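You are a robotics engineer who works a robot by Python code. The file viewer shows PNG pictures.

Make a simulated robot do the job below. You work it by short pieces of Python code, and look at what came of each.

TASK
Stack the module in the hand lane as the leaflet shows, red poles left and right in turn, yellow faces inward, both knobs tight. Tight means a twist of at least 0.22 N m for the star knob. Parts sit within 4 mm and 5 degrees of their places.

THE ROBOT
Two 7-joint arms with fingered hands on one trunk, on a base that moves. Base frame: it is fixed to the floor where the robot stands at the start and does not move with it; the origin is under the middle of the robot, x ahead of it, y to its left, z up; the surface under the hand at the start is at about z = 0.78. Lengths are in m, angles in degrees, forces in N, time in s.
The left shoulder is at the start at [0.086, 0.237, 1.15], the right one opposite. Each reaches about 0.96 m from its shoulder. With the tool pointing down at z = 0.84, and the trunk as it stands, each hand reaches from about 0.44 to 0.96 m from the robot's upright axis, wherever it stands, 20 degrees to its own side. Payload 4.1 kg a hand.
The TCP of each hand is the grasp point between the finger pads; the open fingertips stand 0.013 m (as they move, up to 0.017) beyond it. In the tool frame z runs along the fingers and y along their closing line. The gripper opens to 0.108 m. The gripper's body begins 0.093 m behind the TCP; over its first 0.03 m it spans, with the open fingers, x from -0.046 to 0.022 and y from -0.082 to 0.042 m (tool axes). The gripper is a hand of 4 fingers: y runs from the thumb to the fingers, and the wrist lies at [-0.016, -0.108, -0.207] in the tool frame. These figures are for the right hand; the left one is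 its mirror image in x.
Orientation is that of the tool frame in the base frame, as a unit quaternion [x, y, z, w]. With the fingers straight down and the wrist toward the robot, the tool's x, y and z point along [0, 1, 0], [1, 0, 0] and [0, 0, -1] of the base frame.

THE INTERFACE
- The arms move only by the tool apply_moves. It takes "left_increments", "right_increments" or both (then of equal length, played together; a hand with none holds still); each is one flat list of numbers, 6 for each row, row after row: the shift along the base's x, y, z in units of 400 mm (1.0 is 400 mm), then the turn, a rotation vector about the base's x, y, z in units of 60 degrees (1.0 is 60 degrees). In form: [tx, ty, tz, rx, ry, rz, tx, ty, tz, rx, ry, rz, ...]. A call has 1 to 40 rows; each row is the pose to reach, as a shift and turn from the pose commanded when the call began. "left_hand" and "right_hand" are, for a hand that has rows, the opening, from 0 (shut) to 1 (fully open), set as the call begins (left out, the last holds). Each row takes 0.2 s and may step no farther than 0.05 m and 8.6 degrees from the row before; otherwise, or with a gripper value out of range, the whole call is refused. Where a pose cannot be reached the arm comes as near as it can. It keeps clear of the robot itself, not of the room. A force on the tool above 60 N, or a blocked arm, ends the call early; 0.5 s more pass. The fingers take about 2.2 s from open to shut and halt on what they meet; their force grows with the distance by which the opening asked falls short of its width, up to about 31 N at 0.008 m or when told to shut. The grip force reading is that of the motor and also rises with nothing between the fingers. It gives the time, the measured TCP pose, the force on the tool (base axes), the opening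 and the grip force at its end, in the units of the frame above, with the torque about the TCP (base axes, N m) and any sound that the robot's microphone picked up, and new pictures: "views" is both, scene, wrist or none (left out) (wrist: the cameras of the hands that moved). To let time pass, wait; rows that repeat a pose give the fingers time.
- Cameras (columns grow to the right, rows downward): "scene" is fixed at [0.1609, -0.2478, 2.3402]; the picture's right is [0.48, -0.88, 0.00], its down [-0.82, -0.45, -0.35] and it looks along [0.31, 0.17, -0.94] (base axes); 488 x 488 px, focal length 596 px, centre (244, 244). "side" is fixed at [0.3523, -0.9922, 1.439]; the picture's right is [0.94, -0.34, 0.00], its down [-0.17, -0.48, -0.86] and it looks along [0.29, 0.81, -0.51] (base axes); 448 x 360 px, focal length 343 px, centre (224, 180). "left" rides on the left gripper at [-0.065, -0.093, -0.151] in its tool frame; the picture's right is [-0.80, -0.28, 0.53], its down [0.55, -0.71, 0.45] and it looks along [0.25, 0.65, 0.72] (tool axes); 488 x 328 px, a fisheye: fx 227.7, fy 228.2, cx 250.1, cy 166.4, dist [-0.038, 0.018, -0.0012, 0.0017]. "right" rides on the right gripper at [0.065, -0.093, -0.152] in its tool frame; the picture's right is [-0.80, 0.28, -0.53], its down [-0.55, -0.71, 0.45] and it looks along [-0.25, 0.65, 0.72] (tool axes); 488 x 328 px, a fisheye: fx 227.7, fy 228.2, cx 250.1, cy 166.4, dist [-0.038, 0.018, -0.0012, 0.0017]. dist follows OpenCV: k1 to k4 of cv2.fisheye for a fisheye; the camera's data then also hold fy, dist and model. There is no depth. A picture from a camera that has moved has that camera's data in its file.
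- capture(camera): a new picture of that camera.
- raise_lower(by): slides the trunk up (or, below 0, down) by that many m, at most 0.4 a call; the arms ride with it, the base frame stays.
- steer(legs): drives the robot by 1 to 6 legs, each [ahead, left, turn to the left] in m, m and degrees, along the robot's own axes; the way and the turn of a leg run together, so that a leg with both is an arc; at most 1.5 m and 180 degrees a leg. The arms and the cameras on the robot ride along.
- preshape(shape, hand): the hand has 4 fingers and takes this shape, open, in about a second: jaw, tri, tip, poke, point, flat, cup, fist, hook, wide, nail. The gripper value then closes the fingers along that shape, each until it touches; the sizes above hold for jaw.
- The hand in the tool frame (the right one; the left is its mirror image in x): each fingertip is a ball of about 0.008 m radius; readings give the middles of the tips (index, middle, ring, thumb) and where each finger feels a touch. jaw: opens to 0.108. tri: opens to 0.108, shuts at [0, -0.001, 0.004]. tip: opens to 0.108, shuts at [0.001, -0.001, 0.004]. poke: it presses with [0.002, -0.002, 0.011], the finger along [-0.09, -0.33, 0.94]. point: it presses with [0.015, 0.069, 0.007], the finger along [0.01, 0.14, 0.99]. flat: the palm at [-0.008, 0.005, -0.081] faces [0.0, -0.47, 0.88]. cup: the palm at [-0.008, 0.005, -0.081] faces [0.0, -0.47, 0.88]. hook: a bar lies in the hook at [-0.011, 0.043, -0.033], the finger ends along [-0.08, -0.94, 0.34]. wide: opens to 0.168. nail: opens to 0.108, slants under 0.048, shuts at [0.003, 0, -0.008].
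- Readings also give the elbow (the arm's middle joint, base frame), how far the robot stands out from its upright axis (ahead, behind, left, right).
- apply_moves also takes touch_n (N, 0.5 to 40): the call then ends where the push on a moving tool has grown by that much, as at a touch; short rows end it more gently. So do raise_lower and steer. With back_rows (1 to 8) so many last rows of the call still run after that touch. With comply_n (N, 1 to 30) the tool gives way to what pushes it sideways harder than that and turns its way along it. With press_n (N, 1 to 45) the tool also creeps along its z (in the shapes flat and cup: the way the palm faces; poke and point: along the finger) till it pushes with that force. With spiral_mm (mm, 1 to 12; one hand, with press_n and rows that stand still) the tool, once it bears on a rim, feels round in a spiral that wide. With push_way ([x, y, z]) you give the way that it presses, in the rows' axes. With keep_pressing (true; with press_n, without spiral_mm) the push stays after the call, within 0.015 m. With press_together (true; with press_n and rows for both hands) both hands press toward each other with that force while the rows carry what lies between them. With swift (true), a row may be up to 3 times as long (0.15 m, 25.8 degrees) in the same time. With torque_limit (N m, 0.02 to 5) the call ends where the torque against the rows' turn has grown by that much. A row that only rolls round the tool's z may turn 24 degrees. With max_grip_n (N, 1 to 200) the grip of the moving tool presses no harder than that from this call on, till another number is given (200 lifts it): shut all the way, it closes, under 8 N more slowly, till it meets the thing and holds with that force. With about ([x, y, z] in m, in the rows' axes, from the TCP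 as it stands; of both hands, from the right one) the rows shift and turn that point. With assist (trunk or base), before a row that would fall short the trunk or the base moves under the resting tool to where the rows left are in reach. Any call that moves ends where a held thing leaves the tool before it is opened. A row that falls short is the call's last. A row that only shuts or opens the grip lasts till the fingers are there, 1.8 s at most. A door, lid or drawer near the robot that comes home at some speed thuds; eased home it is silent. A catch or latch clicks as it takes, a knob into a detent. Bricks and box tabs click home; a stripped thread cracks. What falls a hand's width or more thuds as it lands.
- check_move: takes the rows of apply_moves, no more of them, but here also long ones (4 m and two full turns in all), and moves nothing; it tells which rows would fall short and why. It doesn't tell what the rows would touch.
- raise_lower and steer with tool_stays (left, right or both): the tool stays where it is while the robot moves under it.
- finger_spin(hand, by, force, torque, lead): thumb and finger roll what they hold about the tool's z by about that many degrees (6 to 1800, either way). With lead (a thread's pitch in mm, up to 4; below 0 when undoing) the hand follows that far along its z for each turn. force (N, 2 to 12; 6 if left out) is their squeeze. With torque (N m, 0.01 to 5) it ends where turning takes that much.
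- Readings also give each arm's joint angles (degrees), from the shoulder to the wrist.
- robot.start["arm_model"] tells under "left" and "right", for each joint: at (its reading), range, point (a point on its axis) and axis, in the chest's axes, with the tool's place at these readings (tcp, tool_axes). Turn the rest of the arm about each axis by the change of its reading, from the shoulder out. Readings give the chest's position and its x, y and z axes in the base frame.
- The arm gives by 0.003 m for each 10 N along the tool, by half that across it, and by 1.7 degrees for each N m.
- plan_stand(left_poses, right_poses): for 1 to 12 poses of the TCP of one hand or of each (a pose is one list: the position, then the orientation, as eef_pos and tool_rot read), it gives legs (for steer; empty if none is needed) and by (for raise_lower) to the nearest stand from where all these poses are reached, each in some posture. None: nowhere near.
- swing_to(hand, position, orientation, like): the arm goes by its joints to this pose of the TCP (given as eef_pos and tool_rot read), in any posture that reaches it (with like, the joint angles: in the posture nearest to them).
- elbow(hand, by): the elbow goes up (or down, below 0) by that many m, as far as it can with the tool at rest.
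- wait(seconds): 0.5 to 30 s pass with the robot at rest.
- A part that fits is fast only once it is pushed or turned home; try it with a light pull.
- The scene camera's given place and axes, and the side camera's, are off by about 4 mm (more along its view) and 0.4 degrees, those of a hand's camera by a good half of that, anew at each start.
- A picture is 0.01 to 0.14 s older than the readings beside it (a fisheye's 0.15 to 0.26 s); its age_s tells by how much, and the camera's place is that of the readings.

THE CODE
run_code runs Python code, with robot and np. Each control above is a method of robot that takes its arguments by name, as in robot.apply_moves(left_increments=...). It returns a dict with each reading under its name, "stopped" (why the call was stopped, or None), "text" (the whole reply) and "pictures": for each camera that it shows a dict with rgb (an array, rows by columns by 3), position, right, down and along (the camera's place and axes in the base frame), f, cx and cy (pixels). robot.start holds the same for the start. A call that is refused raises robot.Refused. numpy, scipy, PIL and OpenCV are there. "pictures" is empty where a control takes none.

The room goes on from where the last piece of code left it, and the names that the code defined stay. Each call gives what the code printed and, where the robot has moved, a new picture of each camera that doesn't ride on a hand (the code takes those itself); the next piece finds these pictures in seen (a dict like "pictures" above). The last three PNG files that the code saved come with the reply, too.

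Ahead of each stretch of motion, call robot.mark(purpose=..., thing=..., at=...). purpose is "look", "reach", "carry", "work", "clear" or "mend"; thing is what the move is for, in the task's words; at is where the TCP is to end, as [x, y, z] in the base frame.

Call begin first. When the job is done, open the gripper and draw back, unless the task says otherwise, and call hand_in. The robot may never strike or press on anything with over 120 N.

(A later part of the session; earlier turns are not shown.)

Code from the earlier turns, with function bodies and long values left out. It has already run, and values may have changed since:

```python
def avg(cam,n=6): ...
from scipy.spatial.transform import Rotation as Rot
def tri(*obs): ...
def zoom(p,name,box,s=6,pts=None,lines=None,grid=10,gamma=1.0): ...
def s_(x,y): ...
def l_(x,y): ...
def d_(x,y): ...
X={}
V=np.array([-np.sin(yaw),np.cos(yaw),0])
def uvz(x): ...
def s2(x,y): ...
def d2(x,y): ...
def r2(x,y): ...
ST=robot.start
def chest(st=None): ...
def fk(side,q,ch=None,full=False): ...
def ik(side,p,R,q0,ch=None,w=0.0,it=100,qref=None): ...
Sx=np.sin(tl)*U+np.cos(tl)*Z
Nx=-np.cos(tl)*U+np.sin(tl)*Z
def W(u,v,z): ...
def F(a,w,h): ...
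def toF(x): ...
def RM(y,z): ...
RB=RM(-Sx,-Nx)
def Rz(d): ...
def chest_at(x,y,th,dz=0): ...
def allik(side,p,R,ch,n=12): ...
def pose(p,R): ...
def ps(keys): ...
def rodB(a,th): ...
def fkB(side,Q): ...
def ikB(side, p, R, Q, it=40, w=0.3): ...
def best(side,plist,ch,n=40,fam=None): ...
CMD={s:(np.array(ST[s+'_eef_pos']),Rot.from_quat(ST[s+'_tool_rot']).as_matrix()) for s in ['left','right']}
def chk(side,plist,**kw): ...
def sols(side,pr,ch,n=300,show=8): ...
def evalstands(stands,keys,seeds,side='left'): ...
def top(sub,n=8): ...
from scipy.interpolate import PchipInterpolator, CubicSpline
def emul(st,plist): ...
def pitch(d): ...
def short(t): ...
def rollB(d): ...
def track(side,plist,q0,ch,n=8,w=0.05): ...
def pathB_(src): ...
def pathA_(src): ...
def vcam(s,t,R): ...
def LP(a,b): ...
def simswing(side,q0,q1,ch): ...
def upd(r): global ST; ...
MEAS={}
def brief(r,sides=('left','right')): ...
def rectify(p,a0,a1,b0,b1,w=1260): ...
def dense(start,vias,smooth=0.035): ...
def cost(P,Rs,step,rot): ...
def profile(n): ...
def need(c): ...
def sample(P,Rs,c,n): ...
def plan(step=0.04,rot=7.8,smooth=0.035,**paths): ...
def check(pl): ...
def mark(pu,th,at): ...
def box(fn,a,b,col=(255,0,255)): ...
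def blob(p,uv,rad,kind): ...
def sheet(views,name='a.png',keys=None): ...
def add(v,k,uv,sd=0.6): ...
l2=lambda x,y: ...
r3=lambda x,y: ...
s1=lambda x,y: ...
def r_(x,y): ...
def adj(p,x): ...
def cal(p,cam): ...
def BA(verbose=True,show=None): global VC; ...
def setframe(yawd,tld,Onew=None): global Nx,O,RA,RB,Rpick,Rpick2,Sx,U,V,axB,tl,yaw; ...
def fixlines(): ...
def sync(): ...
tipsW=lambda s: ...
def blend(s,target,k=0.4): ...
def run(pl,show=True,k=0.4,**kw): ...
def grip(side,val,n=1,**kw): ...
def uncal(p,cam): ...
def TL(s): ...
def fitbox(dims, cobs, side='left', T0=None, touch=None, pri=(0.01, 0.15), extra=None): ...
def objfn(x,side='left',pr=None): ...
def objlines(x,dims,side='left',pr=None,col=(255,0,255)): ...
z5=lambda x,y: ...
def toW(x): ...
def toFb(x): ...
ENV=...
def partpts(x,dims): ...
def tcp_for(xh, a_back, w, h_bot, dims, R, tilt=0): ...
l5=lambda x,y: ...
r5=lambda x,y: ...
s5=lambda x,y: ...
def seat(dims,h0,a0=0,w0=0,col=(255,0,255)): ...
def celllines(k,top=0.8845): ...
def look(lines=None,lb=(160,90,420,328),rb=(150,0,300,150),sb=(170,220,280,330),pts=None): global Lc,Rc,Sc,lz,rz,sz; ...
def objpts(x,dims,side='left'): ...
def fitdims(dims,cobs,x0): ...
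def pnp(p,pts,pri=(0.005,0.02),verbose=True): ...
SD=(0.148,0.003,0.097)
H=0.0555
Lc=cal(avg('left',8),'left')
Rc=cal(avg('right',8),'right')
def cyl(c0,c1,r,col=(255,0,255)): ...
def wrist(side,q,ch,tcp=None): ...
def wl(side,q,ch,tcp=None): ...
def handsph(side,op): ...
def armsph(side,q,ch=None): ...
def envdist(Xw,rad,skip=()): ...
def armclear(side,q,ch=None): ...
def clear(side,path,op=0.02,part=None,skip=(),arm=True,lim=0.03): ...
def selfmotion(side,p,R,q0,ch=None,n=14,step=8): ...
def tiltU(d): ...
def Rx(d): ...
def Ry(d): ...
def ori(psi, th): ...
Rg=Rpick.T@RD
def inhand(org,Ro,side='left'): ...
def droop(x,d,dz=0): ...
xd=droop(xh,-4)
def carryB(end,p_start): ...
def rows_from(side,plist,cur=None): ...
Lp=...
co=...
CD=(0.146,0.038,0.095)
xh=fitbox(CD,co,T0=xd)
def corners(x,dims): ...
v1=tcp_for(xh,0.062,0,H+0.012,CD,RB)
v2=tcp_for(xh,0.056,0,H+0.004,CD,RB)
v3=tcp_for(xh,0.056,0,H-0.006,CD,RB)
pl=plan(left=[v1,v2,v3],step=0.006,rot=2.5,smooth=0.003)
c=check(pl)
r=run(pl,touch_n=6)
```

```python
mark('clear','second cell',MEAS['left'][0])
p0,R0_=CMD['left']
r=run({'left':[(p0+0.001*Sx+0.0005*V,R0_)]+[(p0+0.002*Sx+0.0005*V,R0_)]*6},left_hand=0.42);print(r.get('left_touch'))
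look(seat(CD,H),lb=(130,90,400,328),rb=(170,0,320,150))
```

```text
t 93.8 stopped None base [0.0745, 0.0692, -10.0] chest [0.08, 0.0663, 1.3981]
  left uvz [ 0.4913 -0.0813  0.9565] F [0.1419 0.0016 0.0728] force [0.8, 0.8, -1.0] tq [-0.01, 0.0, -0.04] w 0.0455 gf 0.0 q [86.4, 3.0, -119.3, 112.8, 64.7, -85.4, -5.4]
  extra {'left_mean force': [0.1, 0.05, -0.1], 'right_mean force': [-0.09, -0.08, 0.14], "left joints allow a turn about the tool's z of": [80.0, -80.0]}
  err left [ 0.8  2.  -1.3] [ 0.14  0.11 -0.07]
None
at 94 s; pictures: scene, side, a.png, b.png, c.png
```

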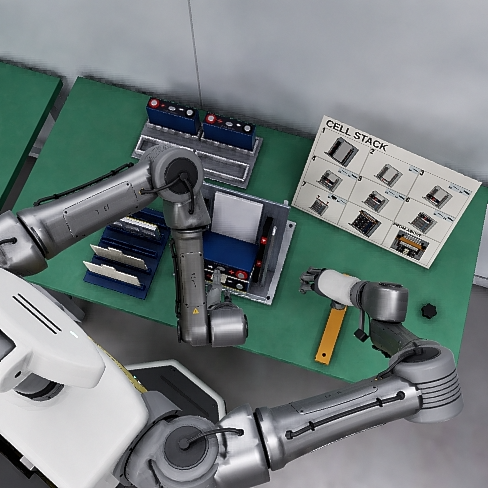

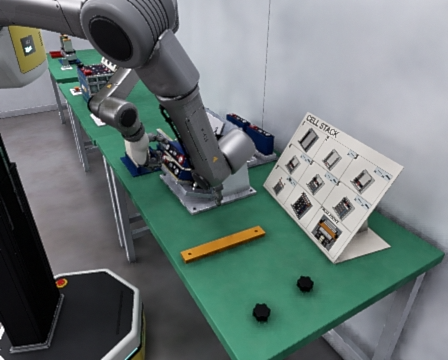

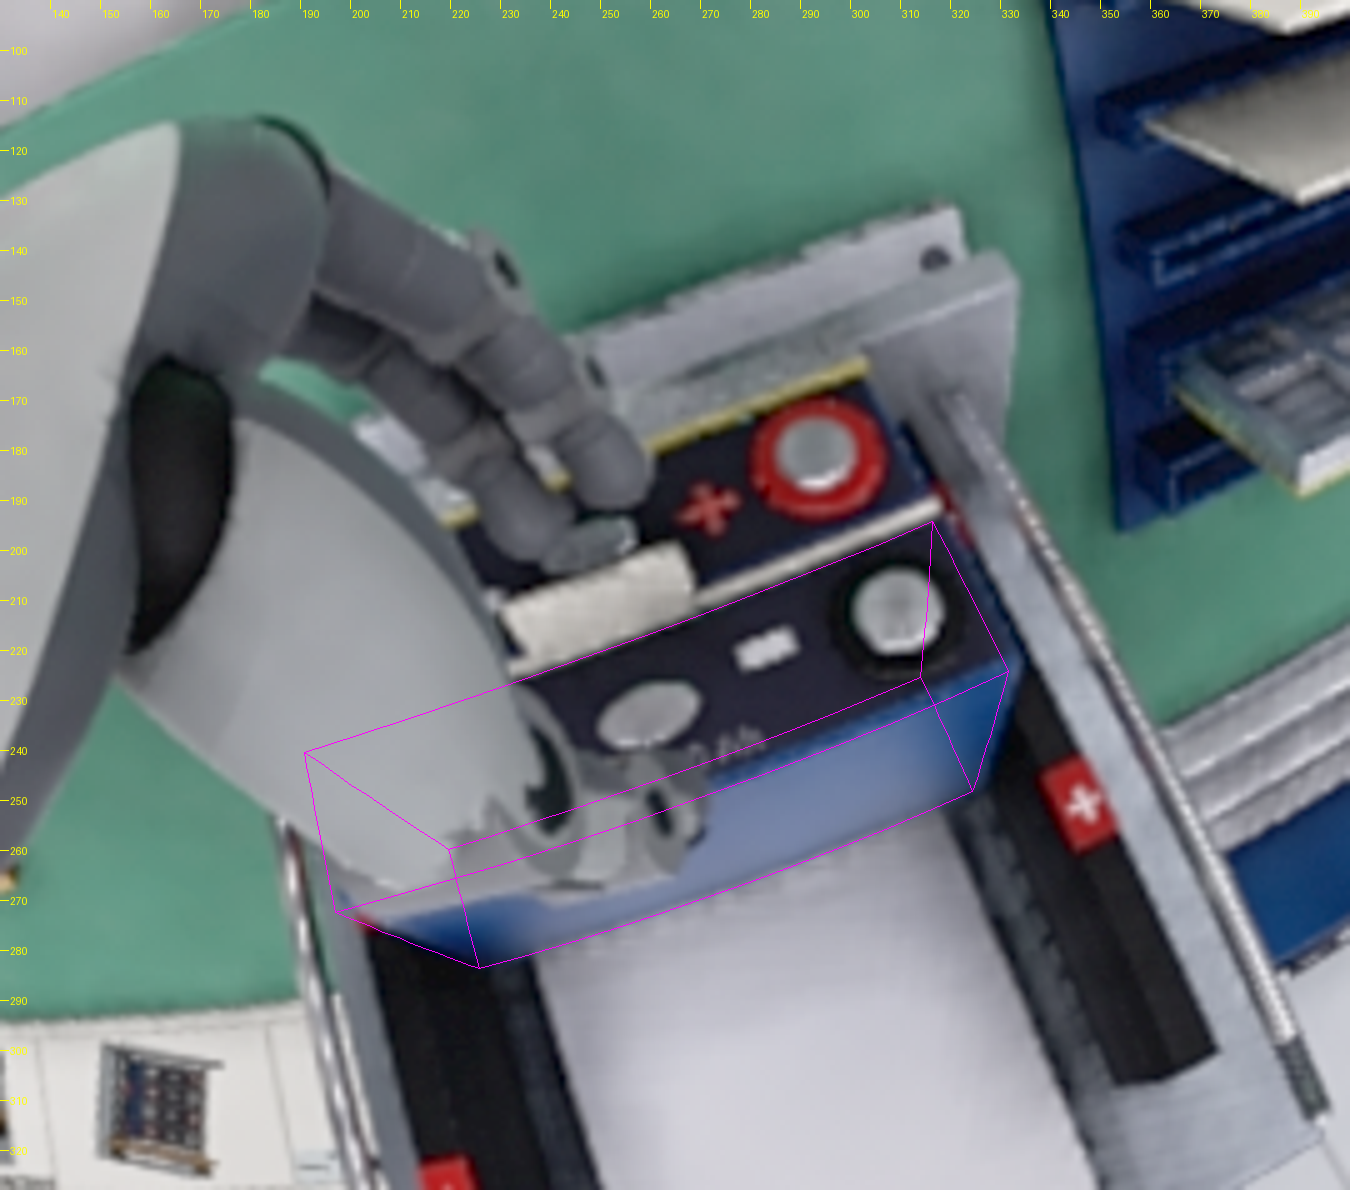

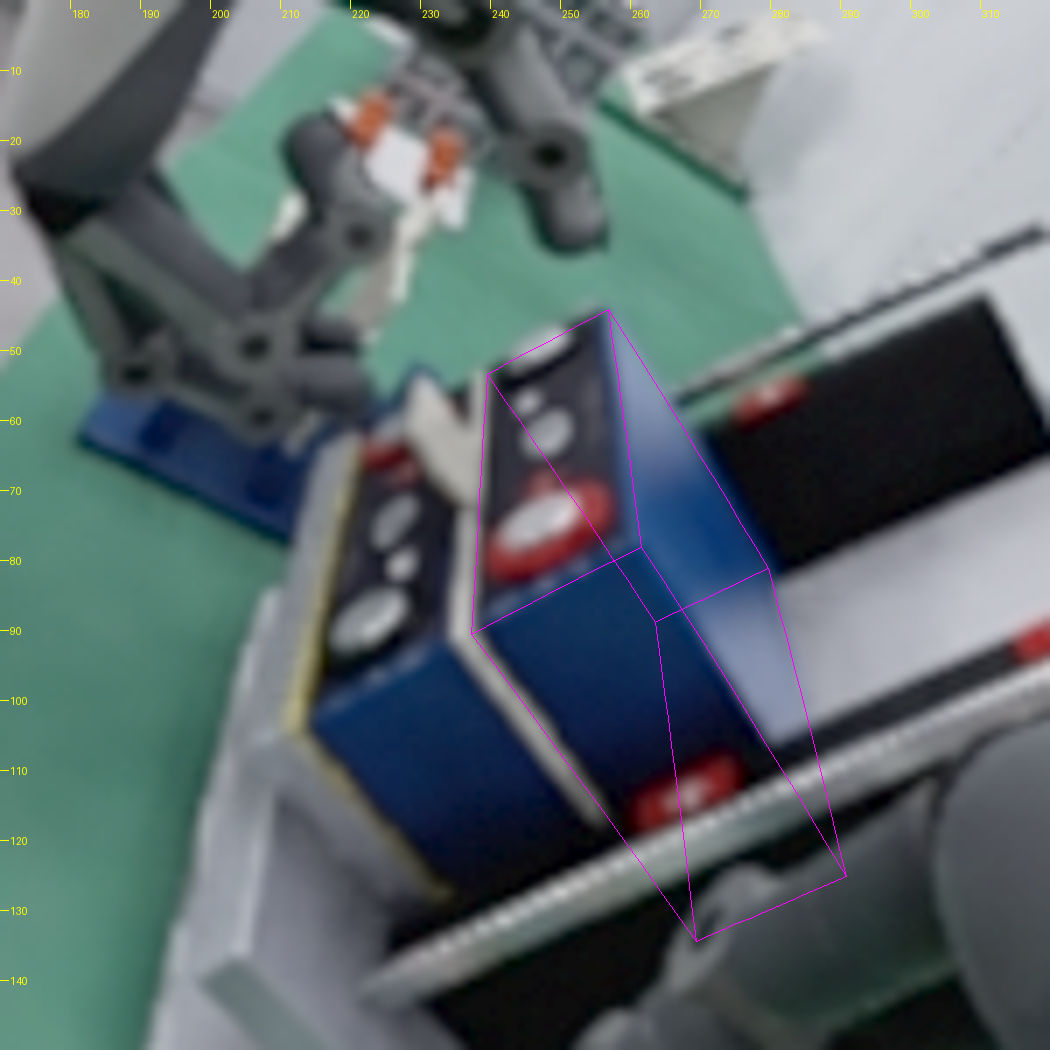

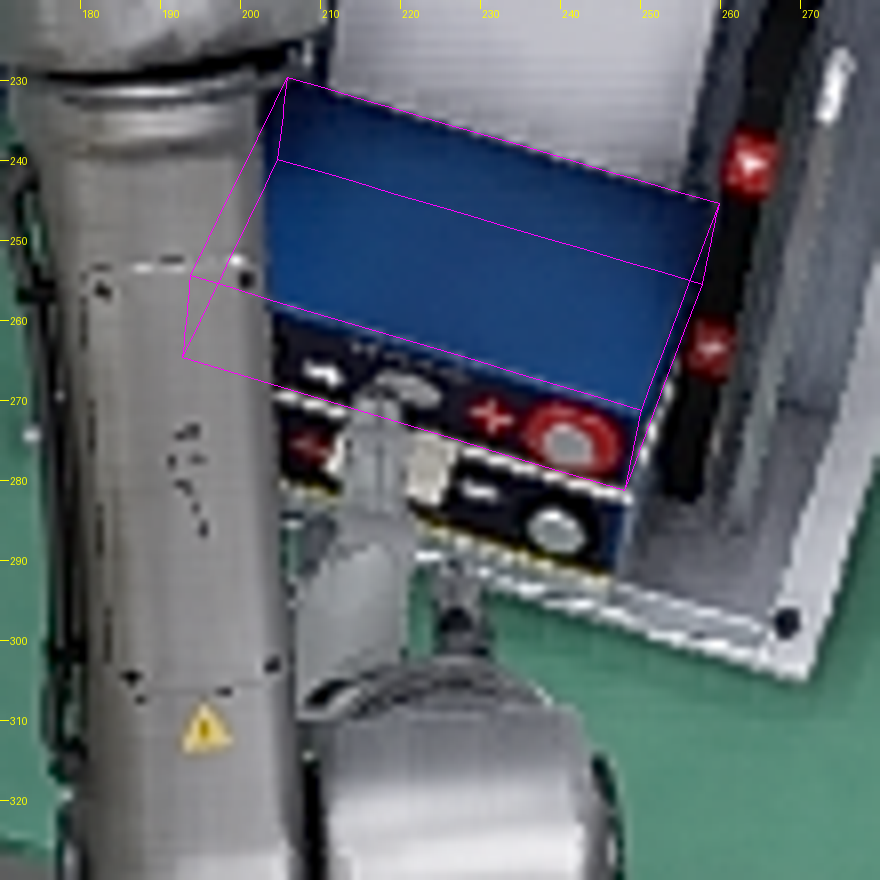

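```python
H=0.094;ENV['stack']=('F',(0,-0.074,0),(0.101,0.074,H))
sync();p0,R0_=CMD['left']
def Ry_(d): return Ry(d)
xd=np.r_[0.001,-0.002,0.0165,np.radians([0,0,0])]
for tilt in (0,9,18):
    G=Ry(-tilt)
    assert np.abs(Ry(-18)-Rg).max()<1e-6
    go=[(p0+0.025*Nx+0.01*Sx,R0_),(F(0.165,0.08,0.15),ori(-180,50)@Ry(-(tilt+18)/2)),(W(0.515,0.17,1.0),ori(-180,12)@G),(W(0.509,0.1965,0.935),ori(-180,0)@G)]
    x=np.r_[G.T@xd[:3],Rot.from_matrix(G.T).as_rotvec()]
    back=[(W(0.509,0.1965,0.9),ori(-180,0)@G),(W(0.509,0.1965,0.98),ori(-180,0)@G),(W(0.50,0.19,1.03),ori(-180,18)@G),(F(0.2,0.15,0.16),ori(-180,52)@G),(F(0.19,0.02,0.135),RB@G),tcp_for(x,0.058,0,H+0.016,SD,RB),tcp_for(x,0.002,0,H+0.002,SD,RB)]
    print(tilt,chk('left',go+back)[:300].split('\n')[0])
    for o in track('left',go+back,ST['left_joint angles'],chest(),n=4): print('   ',o,armclear('left',o[0]))
```

```text
0 left hand would fall short: row 7, 8, 9, 10, 11 (row 7: joint 3, 4 at its end (1 is at the shoulder); short by 0.009 m and 3.0 degrees; another posture of the arm reaches the last pose; with assist the robot looks for a place from which the rows are in reach)
    (array([  88.,    3., -117.,  116.,   67.,  -87.,   -4.]), 26, np.float64(0.0), array([0.56, 0.01, 1.35])) ('rodL', 227, 11)
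    (array([  92.,   29., -116.,  139.,   60.,  -73.,  -19.]), 5, np.float64(0.0), array([0.63, 0.14, 1.44])) ('rodL', 258, 0)
    (array([  90.,   65., -126.,  137.,   93.,  -42.,  -87.]), 1, np.float64(0.0), array([0.6 , 0.38, 1.48])) ('rodL', 169, 0)
    (array([  77.,   63., -119.,  123.,  112.,  -48., -109.]), 10, np.float64(0.0), array([0.61, 0.39, 1.42])) ('rodL', 137, 0)
    (array([  72.,   60., -117.,  119.,  109.,  -48., -110.]), 22, np.float64(0.0), array([0.61, 0.38, 1.38])) ('rodL', 118, 0)
    (array([  79.,   68., -114.,  128.,  112.,  -54., -107.]), 16, np.float64(0.0), array([0.6 , 0.41, 1.44])) ('rodL', 158, 0)
    (array([  83.,   75., -118.,  144.,   79.,  -52.,  -77.]), 0, np.float64(0.045), array([0.57, 0.45, 1.47])) ('rodL', 211, 0)
    (array([  82.,   42., -120.,  144.,   39.,  -86.,  -20.]), 0, np.float64(0.17), array([0.64, 0.25, 1.4 ])) ('rodL', 224, 0)
    (array([  85.,   15., -115.,  136.,   47.,  -94.,  -12.]), 0, np.float64(0.091), array([0.6 , 0.08, 1.36])) ('rodL', 225, 10)
    (array([  84.,   12., -117.,  129.,   46.,  -90.,  -14.]), 10, np.float64(0.0), array([0.59, 0.06, 1.35])) ('rodL', 211, 10)
    (array([  82.,   15., -121.,  122.,   41.,  -84.,  -19.]), 17, np.float64(0.0), array([0.6 , 0.09, 1.34])) ('rodL', 188, 8)
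9 left hand would fall short: row 7, 8, 9, 10 (row 7: joint 4 at its end (1 is at the shoulder); short by 0.004 m and 2.0 degrees; another posture of the arm reaches the last pose; with assist the robot looks for a place from which the rows are in reach)
    (array([  88.,    3., -117.,  116.,   67.,  -87.,   -4.]), 26, np.float64(0.0), array([0.56, 0.01, 1.35])) ('rodL', 227, 11)
    (array([  92.,   28., -114.,  136.,   66.,  -75.,  -18.]), 8, np.float64(0.0), array([0.63, 0.14, 1.43])) ('rodR', 253, 0)
    (array([  87.,   62., -120.,  135.,   95.,  -52.,  -79.]), 3, np.float64(0.0), array([0.61, 0.36, 1.46])) ('rodL', 149, 0)
    (array([  76.,   59., -116.,  121.,  109.,  -55.,  -99.]), 12, np.float64(0.0), array([0.62, 0.37, 1.4 ])) ('rodL', 103, 0)
    (array([  71.,   57., -115.,  117.,  107.,  -55., -100.]), 24, np.float64(0.0), array([0.62, 0.36, 1.37])) ('rodL', 92, 0)
    (array([  78.,   64., -112.,  126.,  111.,  -60.,  -97.]), 18, np.float64(0.0), array([0.61, 0.39, 1.42])) ('rodL', 131, 0)
    (array([  83.,   69., -115.,  144.,   83.,  -59.,  -69.]), 0, np.float64(0.018), array([0.59, 0.41, 1.46])) ('rodL', 192, 0)
    (array([  85.,   37., -116.,  144.,   52.,  -86.,  -14.]), 0, np.float64(0.12), array([0.64, 0.21, 1.4 ])) ('rodL', 242, 0)
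    (array([  88.,   12., -113.,  131.,   59.,  -92.,   -8.]), 0, np.float64(0.044), array([0.59, 0.05, 1.38])) ('rodL', 240, 11)
    (array([  87.,    9., -116.,  125.,   57.,  -89.,   -9.]), 14, np.float64(0.0), array([0.58, 0.04, 1.36])) ('rodL', 227, 10)
    (array([  85.,   12., -120.,  118.,   53.,  -83.,  -15.]), 21, np.float64(0.0), array([0.59, 0.06, 1.35])) ('stack', 192, 0)
18 left hand would fall short: row 8, 9 (row 8: joint 3, 4 at its end (1 is at the shoulder); short by 0.107 m and 28.0 degrees; another posture of the arm reaches the last pose; with assist the robot looks for a place from which the rows are in reach)
    (array([  88.,    3., -117.,  116.,   67.,  -87.,   -4.]), 26, np.float64(0.0), array([0.56, 0.01, 1.35])) ('rodL', 227, 11)
    (array([  92.,   26., -113.,  134.,   71.,  -76.,  -18.]), 10, np.float64(0.0), array([0.62, 0.13, 1.43])) ('rodR', 245, 0)
    (array([  85.,   57., -116.,  132.,   99.,  -60.,  -73.]), 7, np.float64(0.0), array([0.62, 0.34, 1.44])) ('rodL', 125, 0)
    (array([  75.,   55., -114.,  119.,  109.,  -63.,  -91.]), 15, np.float64(0.0), array([0.62, 0.35, 1.38])) ('rodL', 73, 0)
    (array([  70.,   52., -113.,  114.,  106.,  -62.,  -92.]), 26, np.float64(0.0), array([0.62, 0.34, 1.35])) ('rodL', 53, 0)
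    (array([  77.,   59., -110.,  124.,  111.,  -67.,  -89.]), 20, np.float64(0.0), array([0.62, 0.37, 1.41])) ('rodL', 100, 0)
    (array([  83.,   64., -113.,  142.,   88.,  -65.,  -63.]), 2, np.float64(0.0), array([0.61, 0.38, 1.45])) ('rodL', 174, 0)
    (array([  87.,   33., -113.,  144.,   64.,  -86.,  -10.]), 0, np.float64(0.062), array([0.63, 0.18, 1.41])) ('rodL', 256, 0)
    (array([  91.,   10., -111.,  126.,   69.,  -91.,   -5.]), 1, np.float64(0.0), array([0.58, 0.03, 1.39])) ('rodL', 257, 11)
    (array([  90.,    6., -114.,  119.,   68.,  -87.,   -7.]), 20, np.float64(0.0), array([0.57, 0.02, 1.37])) ('stack', 243, 0)
    (array([  87.,    8., -118.,  113.,   64.,  -83.,  -13.]), 26, np.float64(0.0), array([0.58, 0.04, 1.36])) ('stack', 189, 0)
at 94 s; pictures: scene, side
```

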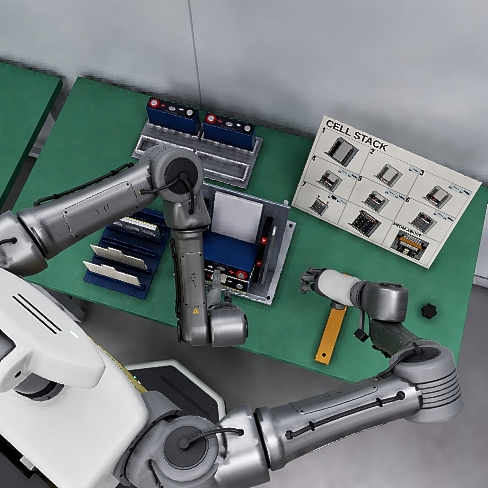

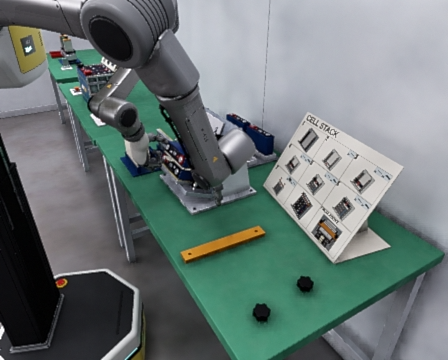

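```python
envS2=(ENV.pop('S2'),ENV.pop('S2t'))
def curve(key,fn,n=16):
    key=np.array(key,float);t=np.arange(len(key));return [fn(k) for k in PchipInterpolator(t,key)(np.linspace(0,t[-1],n+1)[1:])]
G=np.eye(3);x=xd.copy()
endB=tcp_for(droop(x,-4),0.058,0,H+0.02,SD,RB);print(uvz(endB[0]))
back=curve([[0.509,0.1965,0.9,0],[0.509,0.193,0.97,0],[0.505,0.10,1.035,3],[0.495,0.0,1.07,22],[0.487,-0.075,1.055,50],np.r_[uvz(endB[0]),69]],lambda k:(W(*k[:3]),ori(-180,k[3])@G),n=20)
sv=CMD['left'],ST['left_joint angles']
CMD['left']=(W(0.509,0.1965,0.9),ori(-180,0));ST['left_joint angles']=[72,60,-117,119,109,-48,-110]
print(clear('left',back,0.003,(x,SD),skip=('rack',),lim=0.04))
for o in track('left',back[1::2],ST['left_joint angles'],chest(),n=3): print('   ',o)
CMD['left'],ST['left_joint angles']=sv
go=[(p0+0.02*Nx+0.012*Sx,R0_),(F(0.17,0.03,0.13),ori(-180,45)@Ry(-12)),(W(0.505,0.07,1.02),ori(-180,15)@Ry(-6)),(W(0.509,0.18,0.98),ori(-180,0)),(W(0.509,0.1965,0.935),ori(-180,0))]
pl=plan(left=go,smooth=0.02)
print(len(pl['left']),check(pl),clear('left',pl['left'],0.04,None,lim=0.04))
print(chk('left',pl['left']+[(W(0.509,0.1965,0.9),ori(-180,0))]+back)[:300].split('\n')[0])
ENV['S2'],ENV['S2t']=envS2
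```

```text
[ 0.4811 -0.0819  1.0047]
{'hand-S1': (29.8, 0.0), 'hand-S1t': (14.7, 0.0), 'part-table': (5.5, 0.0), 'part-gL': (14.6, 1.0), 'part-gR': (14.7, 1.0), 'part-rodL': (27.6, 1.0), 'part-rodR': (27.6, 1.0), 'part-stack': (3.1, 0.49), 'part-tab': (36.5, 0.46), 'q_end': [89.0, 8.0, -122.0, 129.0, 47.0, -89.0, -8.0], 'minmargin': 6}
    (array([  74.,   64., -115.,  123.,  110.,  -50., -108.]), 21, np.float64(0.0), array([0.6 , 0.4 , 1.41]))
    (array([  77.,   67., -113.,  127.,  111.,  -53., -106.]), 17, np.float64(0.0), array([0.6 , 0.41, 1.43]))
    (array([  81.,   66., -110.,  130.,  113.,  -55., -101.]), 14, np.float64(0.0), array([0.6 , 0.4 , 1.44]))
    (array([  85.,   61., -106.,  131.,  114.,  -55.,  -92.]), 13, np.float64(0.0), array([0.62, 0.36, 1.45]))
    (array([  90.,   55., -106.,  134.,  106.,  -52.,  -77.]), 10, np.float64(0.0), array([0.63, 0.31, 1.47]))
    (array([  94.,   47., -107.,  138.,   89.,  -52.,  -56.]), 6, np.float64(0.0), array([0.63, 0.25, 1.48]))
    (array([  95.,   35., -109.,  138.,   71.,  -60.,  -36.]), 6, np.float64(0.0), array([0.63, 0.18, 1.47]))
    (array([  95.,   24., -111.,  136.,   60.,  -71.,  -22.]), 7, np.float64(0.0), array([0.62, 0.11, 1.45]))
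    (array([  93.,   16., -116.,  133.,   52.,  -81.,  -13.]), 9, np.float64(0.0), array([0.6 , 0.06, 1.42]))
    (array([  90.,    8., -122.,  129.,   47.,  -88.,   -7.]), 12, np.float64(0.0), array([0.58, 0.03, 1.38]))
14 every row is in reach {'hand-stack': (24.6, 0.0), 'hand-S1t': (18.7, 1.0), 'hand-tab': (3.7, 0.0), 'q_end': [69.0, 66.0, -108.0, 123.0, 107.0, -55.0, -106.0], 'minmargin': 9}
every row is in reach
at 94 s; pictures: scene, side
```

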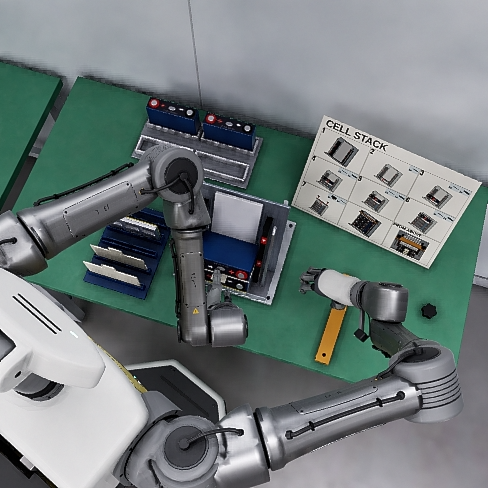

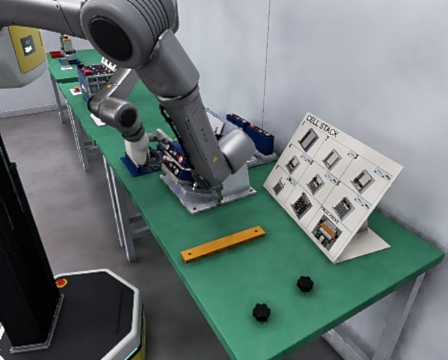

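```python
mark('reach','second spacer',W(0.508,0.1965,0.9005))
r=run(pl,left_hand=0.24)
L12=cal(avg('left',5),'left')
def spacerlines(u): return box(W,(u-0.002,0.123,0.787),(u+0.002,0.271,0.885))+box(W,(u-0.002,0.1787,0.885),(u+0.002,0.2147,0.910))
zoom(L12,'a.png',(170,110,420,328),5,gamma=0.8,lines=spacerlines(0.5094)+spacerlines(0.4613),pts=tipsW('left'))
S12=cal(avg('scene',4),'scene');zoom(S12,'b.png',(170,190,290,320),8,gamma=0.7,lines=seat(CD,0.056))
```

```text
t 97.6 stopped None base [0.0745, 0.0692, -10.0] chest [0.0801, 0.0692, 1.3965]
  left uvz [0.5115 0.1963 0.9344] F [0.1143 0.2792 0.0612] force [-0.4, 0.0, 0.4] tq [0.03, -0.01, 0.01] w 0.0254 gf 0.0 q [71.4, 65.4, -111.5, 124.0, 106.9, -52.6, -105.7]
  extra {"left joints allow a turn about the tool's z of": [150.0, -60.0]}
  err left [ 2.4  0.3 -0.6] [-0.38 -0.28 -0.03]
at 98 s; pictures: scene, side, a.png, b.png
```

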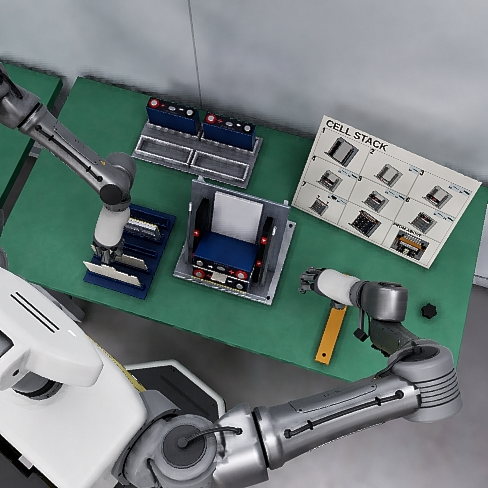

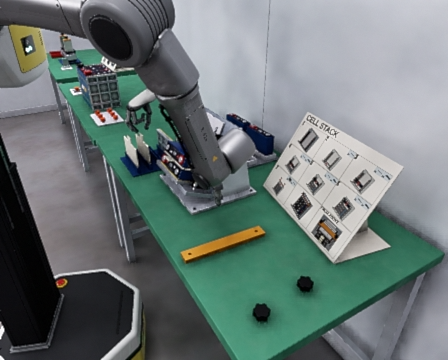

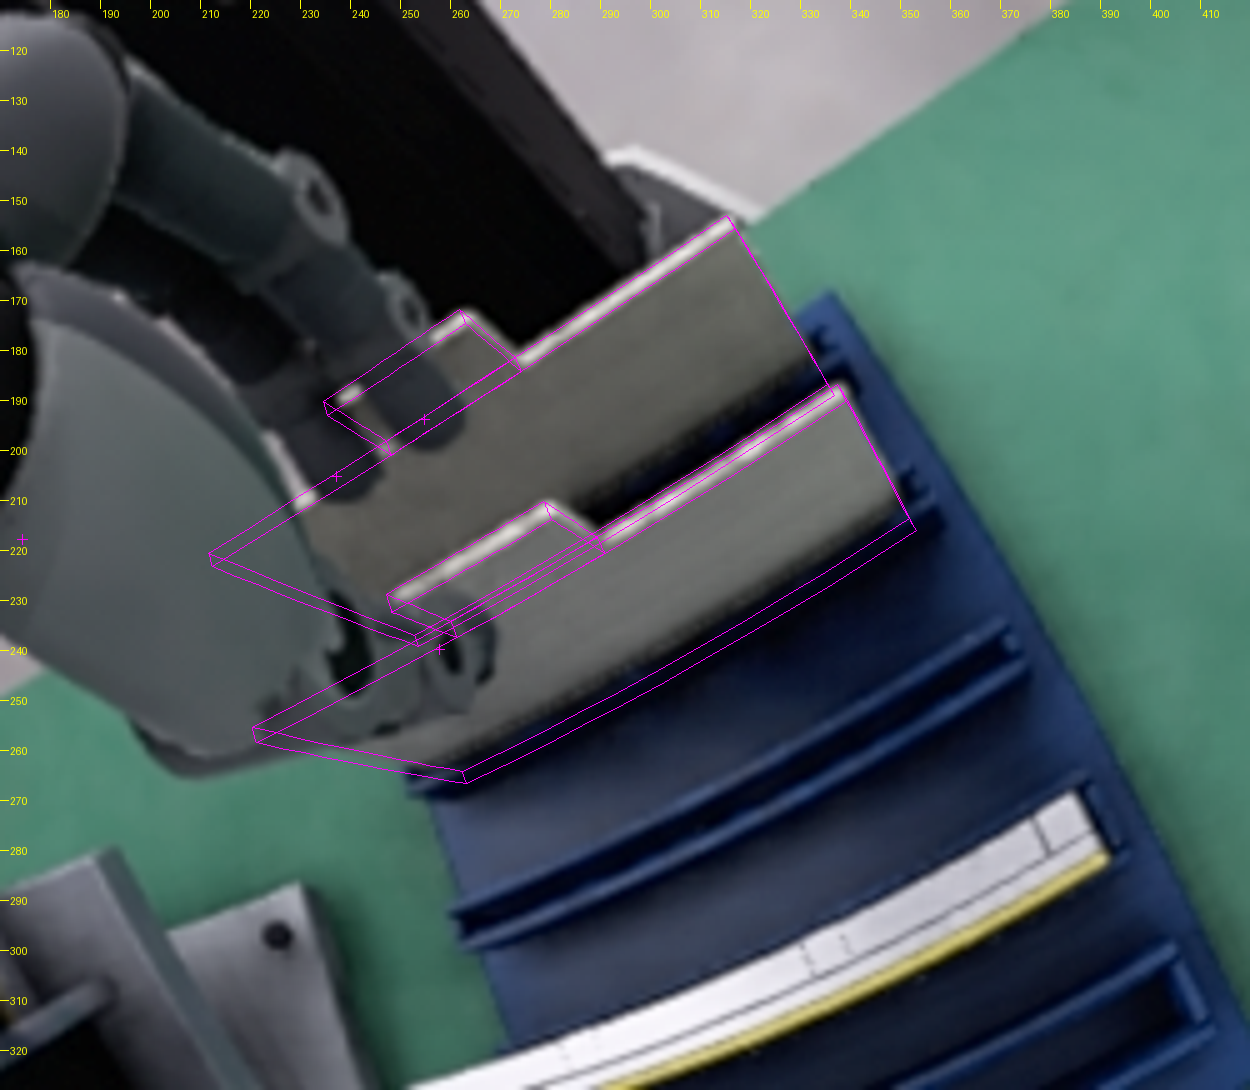

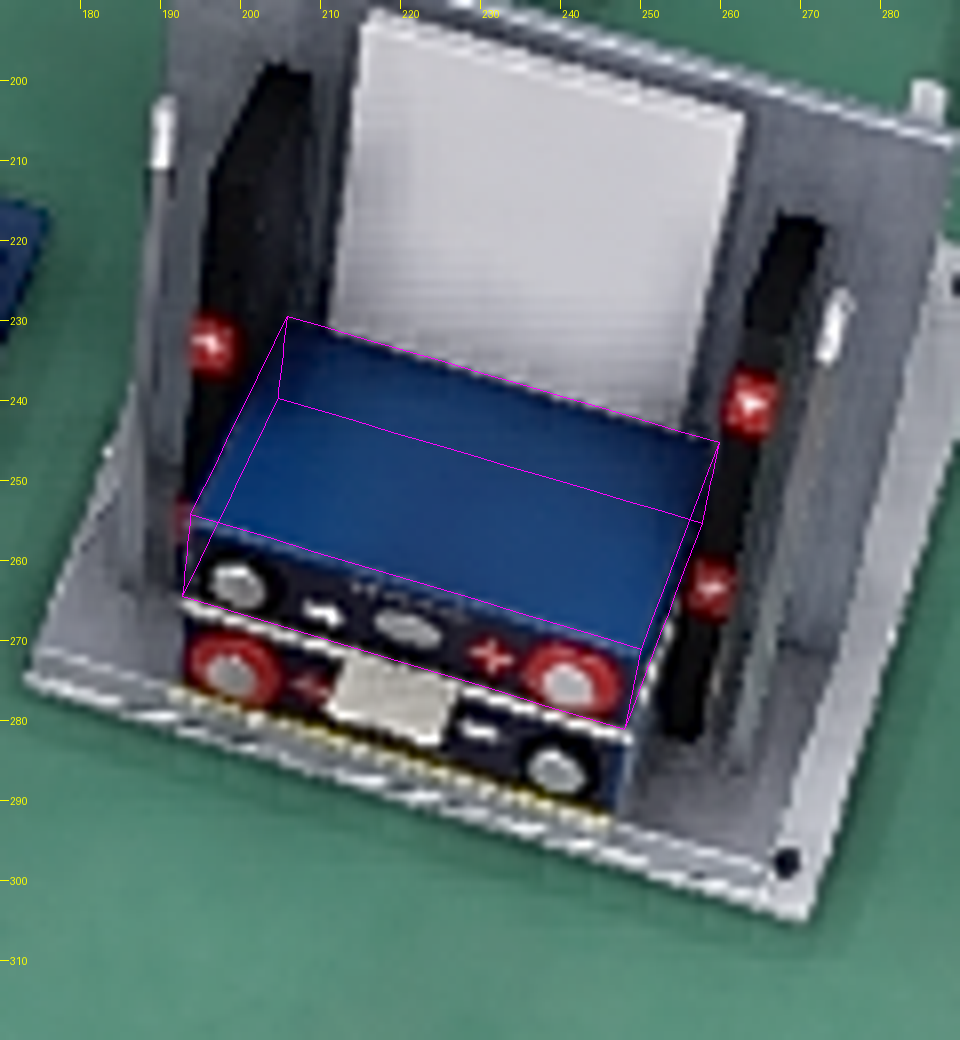

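```python
SD=(0.148,0.0038,0.097)
blend('left',CMD['left'],0.5)
Rf=ori(-180,0)
r=run(plan(left=[(W(0.5084,0.1969,0.9005),Rf)],step=0.014))
r=grip('left',0.0,n=1);print(r.get('left_touch'))
del ENV['S2'],ENV['S2t']
xhang=np.r_[0.0003,-0.002,0.0165,np.radians([4,0,0])];xd=np.r_[0.0003,-0.001,0.0165,np.radians([1,0,0])]
endB=tcp_for(xd,0.058,0,H+0.02,SD,RB);print(uvz(endB[0]))
back=curve([[0.5084,0.1969,0.9005,0],[0.5084,0.195,0.975,0],[0.50,0.12,1.05,1],[0.49,0.01,1.09,20],[0.483,-0.075,1.065,48],np.r_[uvz(endB[0]),64.3]],lambda k:(W(*k[:3]),ori(-180,k[3])),n=20)[:-1]+[endB]
pl=plan(left=back,smooth=0.008,step=0.035,rot=7)
print(len(pl['left']),check(pl),clear('left',pl['left'],0.003,(xhang,SD),skip=('rack',),lim=0.04))
```

```text
t 98.9 stopped None base [0.0745, 0.0692, -10.0] chest [0.08, 0.0692, 1.3966]
  left uvz [0.5069 0.1966 0.9   ] F [0.1041 0.2795 0.028 ] force [0.3, -0.2, -0.9] tq [0.06, -0.03, 0.01] w 0.0254 gf 0.1 q [67.6, 62.2, -111.9, 120.3, 104.6, -51.0, -105.9]
  extra {"left joints allow a turn about the tool's z of": [150.0, -60.0]}
  err left [-1.4 -0.6 -0.5] [0.32 0.03 0.06]
t 100.4 stopped None base [0.0745, 0.0691, -10.0] chest [0.08, 0.0692, 1.3965]
  left uvz [0.507  0.1966 0.9   ] F [0.104  0.2795 0.0281] force [0.1, -0.2, -0.1] tq [0.0, -0.01, 0.03] w 0.0002 gf 31.6 q [67.7, 62.2, -111.9, 120.3, 104.6, -51.0, -105.8]
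  extra {'left_mean force': [-0.18, -0.26, 0.06], 'left_touch': [[-0.0097, -0.0006, 0.0053], [0.0098, -0.0009, 0.0033], None, [-0.0015, -0.0042, 0.0034]], 'right_mean force': [-0.09, 0.15, 0.14], "left joints allow a turn about the tool's z of": [150.0, -60.0]}
  tips [[-0.0103, 0.0033, 0.0047], [0.0099, 0.0053, 0.0018], [0.0271, -0.0078, -0.0619], [-0.0013, -0.0091, 0.0033]]
[[-0.0097, -0.0006, 0.0053], [0.0098, -0.0009, 0.0033], None, [-0.0015, -0.0042, 0.0034]]
[ 0.4821 -0.0826  1.0074]
17 every row is in reach {'hand-S1': (28.8, 0.0), 'hand-S1t': (13.7, 0.0), 'part-table': (5.7, 0.0), 'part-gL': (14.7, 1.0), 'part-gR': (14.7, 1.0), 'part-rodL': (27.6, 1.0), 'part-rodR': (27.6, 1.0), 'part-stack': (17.2, 0.42), 'q_end': [89.0, 12.0, -119.0, 130.0, 49.0, -85.0, -11.0], 'minmargin': 4}
at 100 s; pictures: scene, side
```

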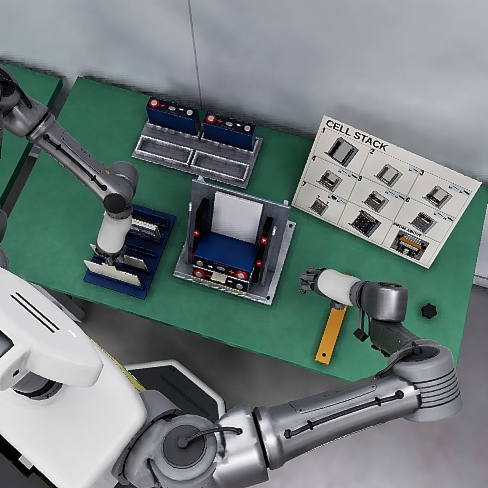

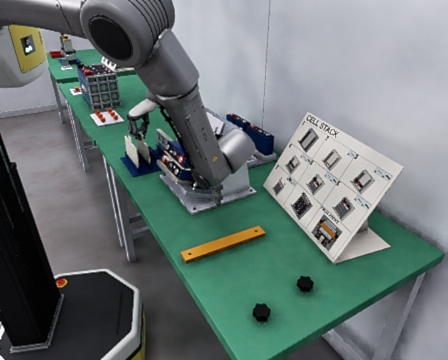

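```python
mark('carry','second spacer',F(0.115,0,0.097))
r=run(pl);print(r['left_fingertips'],r.get('left_touch'))
look(pts=objpts(xd,SD),lb=(160,90,430,328),rb=(190,0,340,150))
```

```text
t 105.0 stopped None base [0.0745, 0.0691, -10.0] chest [0.0793, 0.068, 1.3978]
  left uvz [ 0.4813 -0.0829  1.0072] F [ 0.1721 -0.      0.1147] force [-0.4, 0.1, -0.3] tq [-0.02, 0.03, 0.02] w 0.0002 gf 31.1 q [92.3, 10.0, -121.1, 130.2, 49.0, -82.2, -7.8]
  extra {'left_touch': [[-0.01, -0.0009, 0.0049], [0.0085, 0.0003, 0.0028], None, [-0.0008, -0.0037, 0.0029]], "left joints allow a turn about the tool's z of": [80.0, -230.0]}
  err left [-0.7 -0.5 -0.2] [-0.4  -0.03 -0.04]
[[-0.0103, 0.0033, 0.0047], [0.0091, 0.0052, 0.0042], [0.0269, -0.0049, -0.0706], [-0.0012, -0.0084, 0.0023]] [[-0.01, -0.0009, 0.0049], [0.0085, 0.0003, 0.0028], None, [-0.0008, -0.0037, 0.0029]]
at 105 s; pictures: scene, side, a.png, b.png, c.png
```

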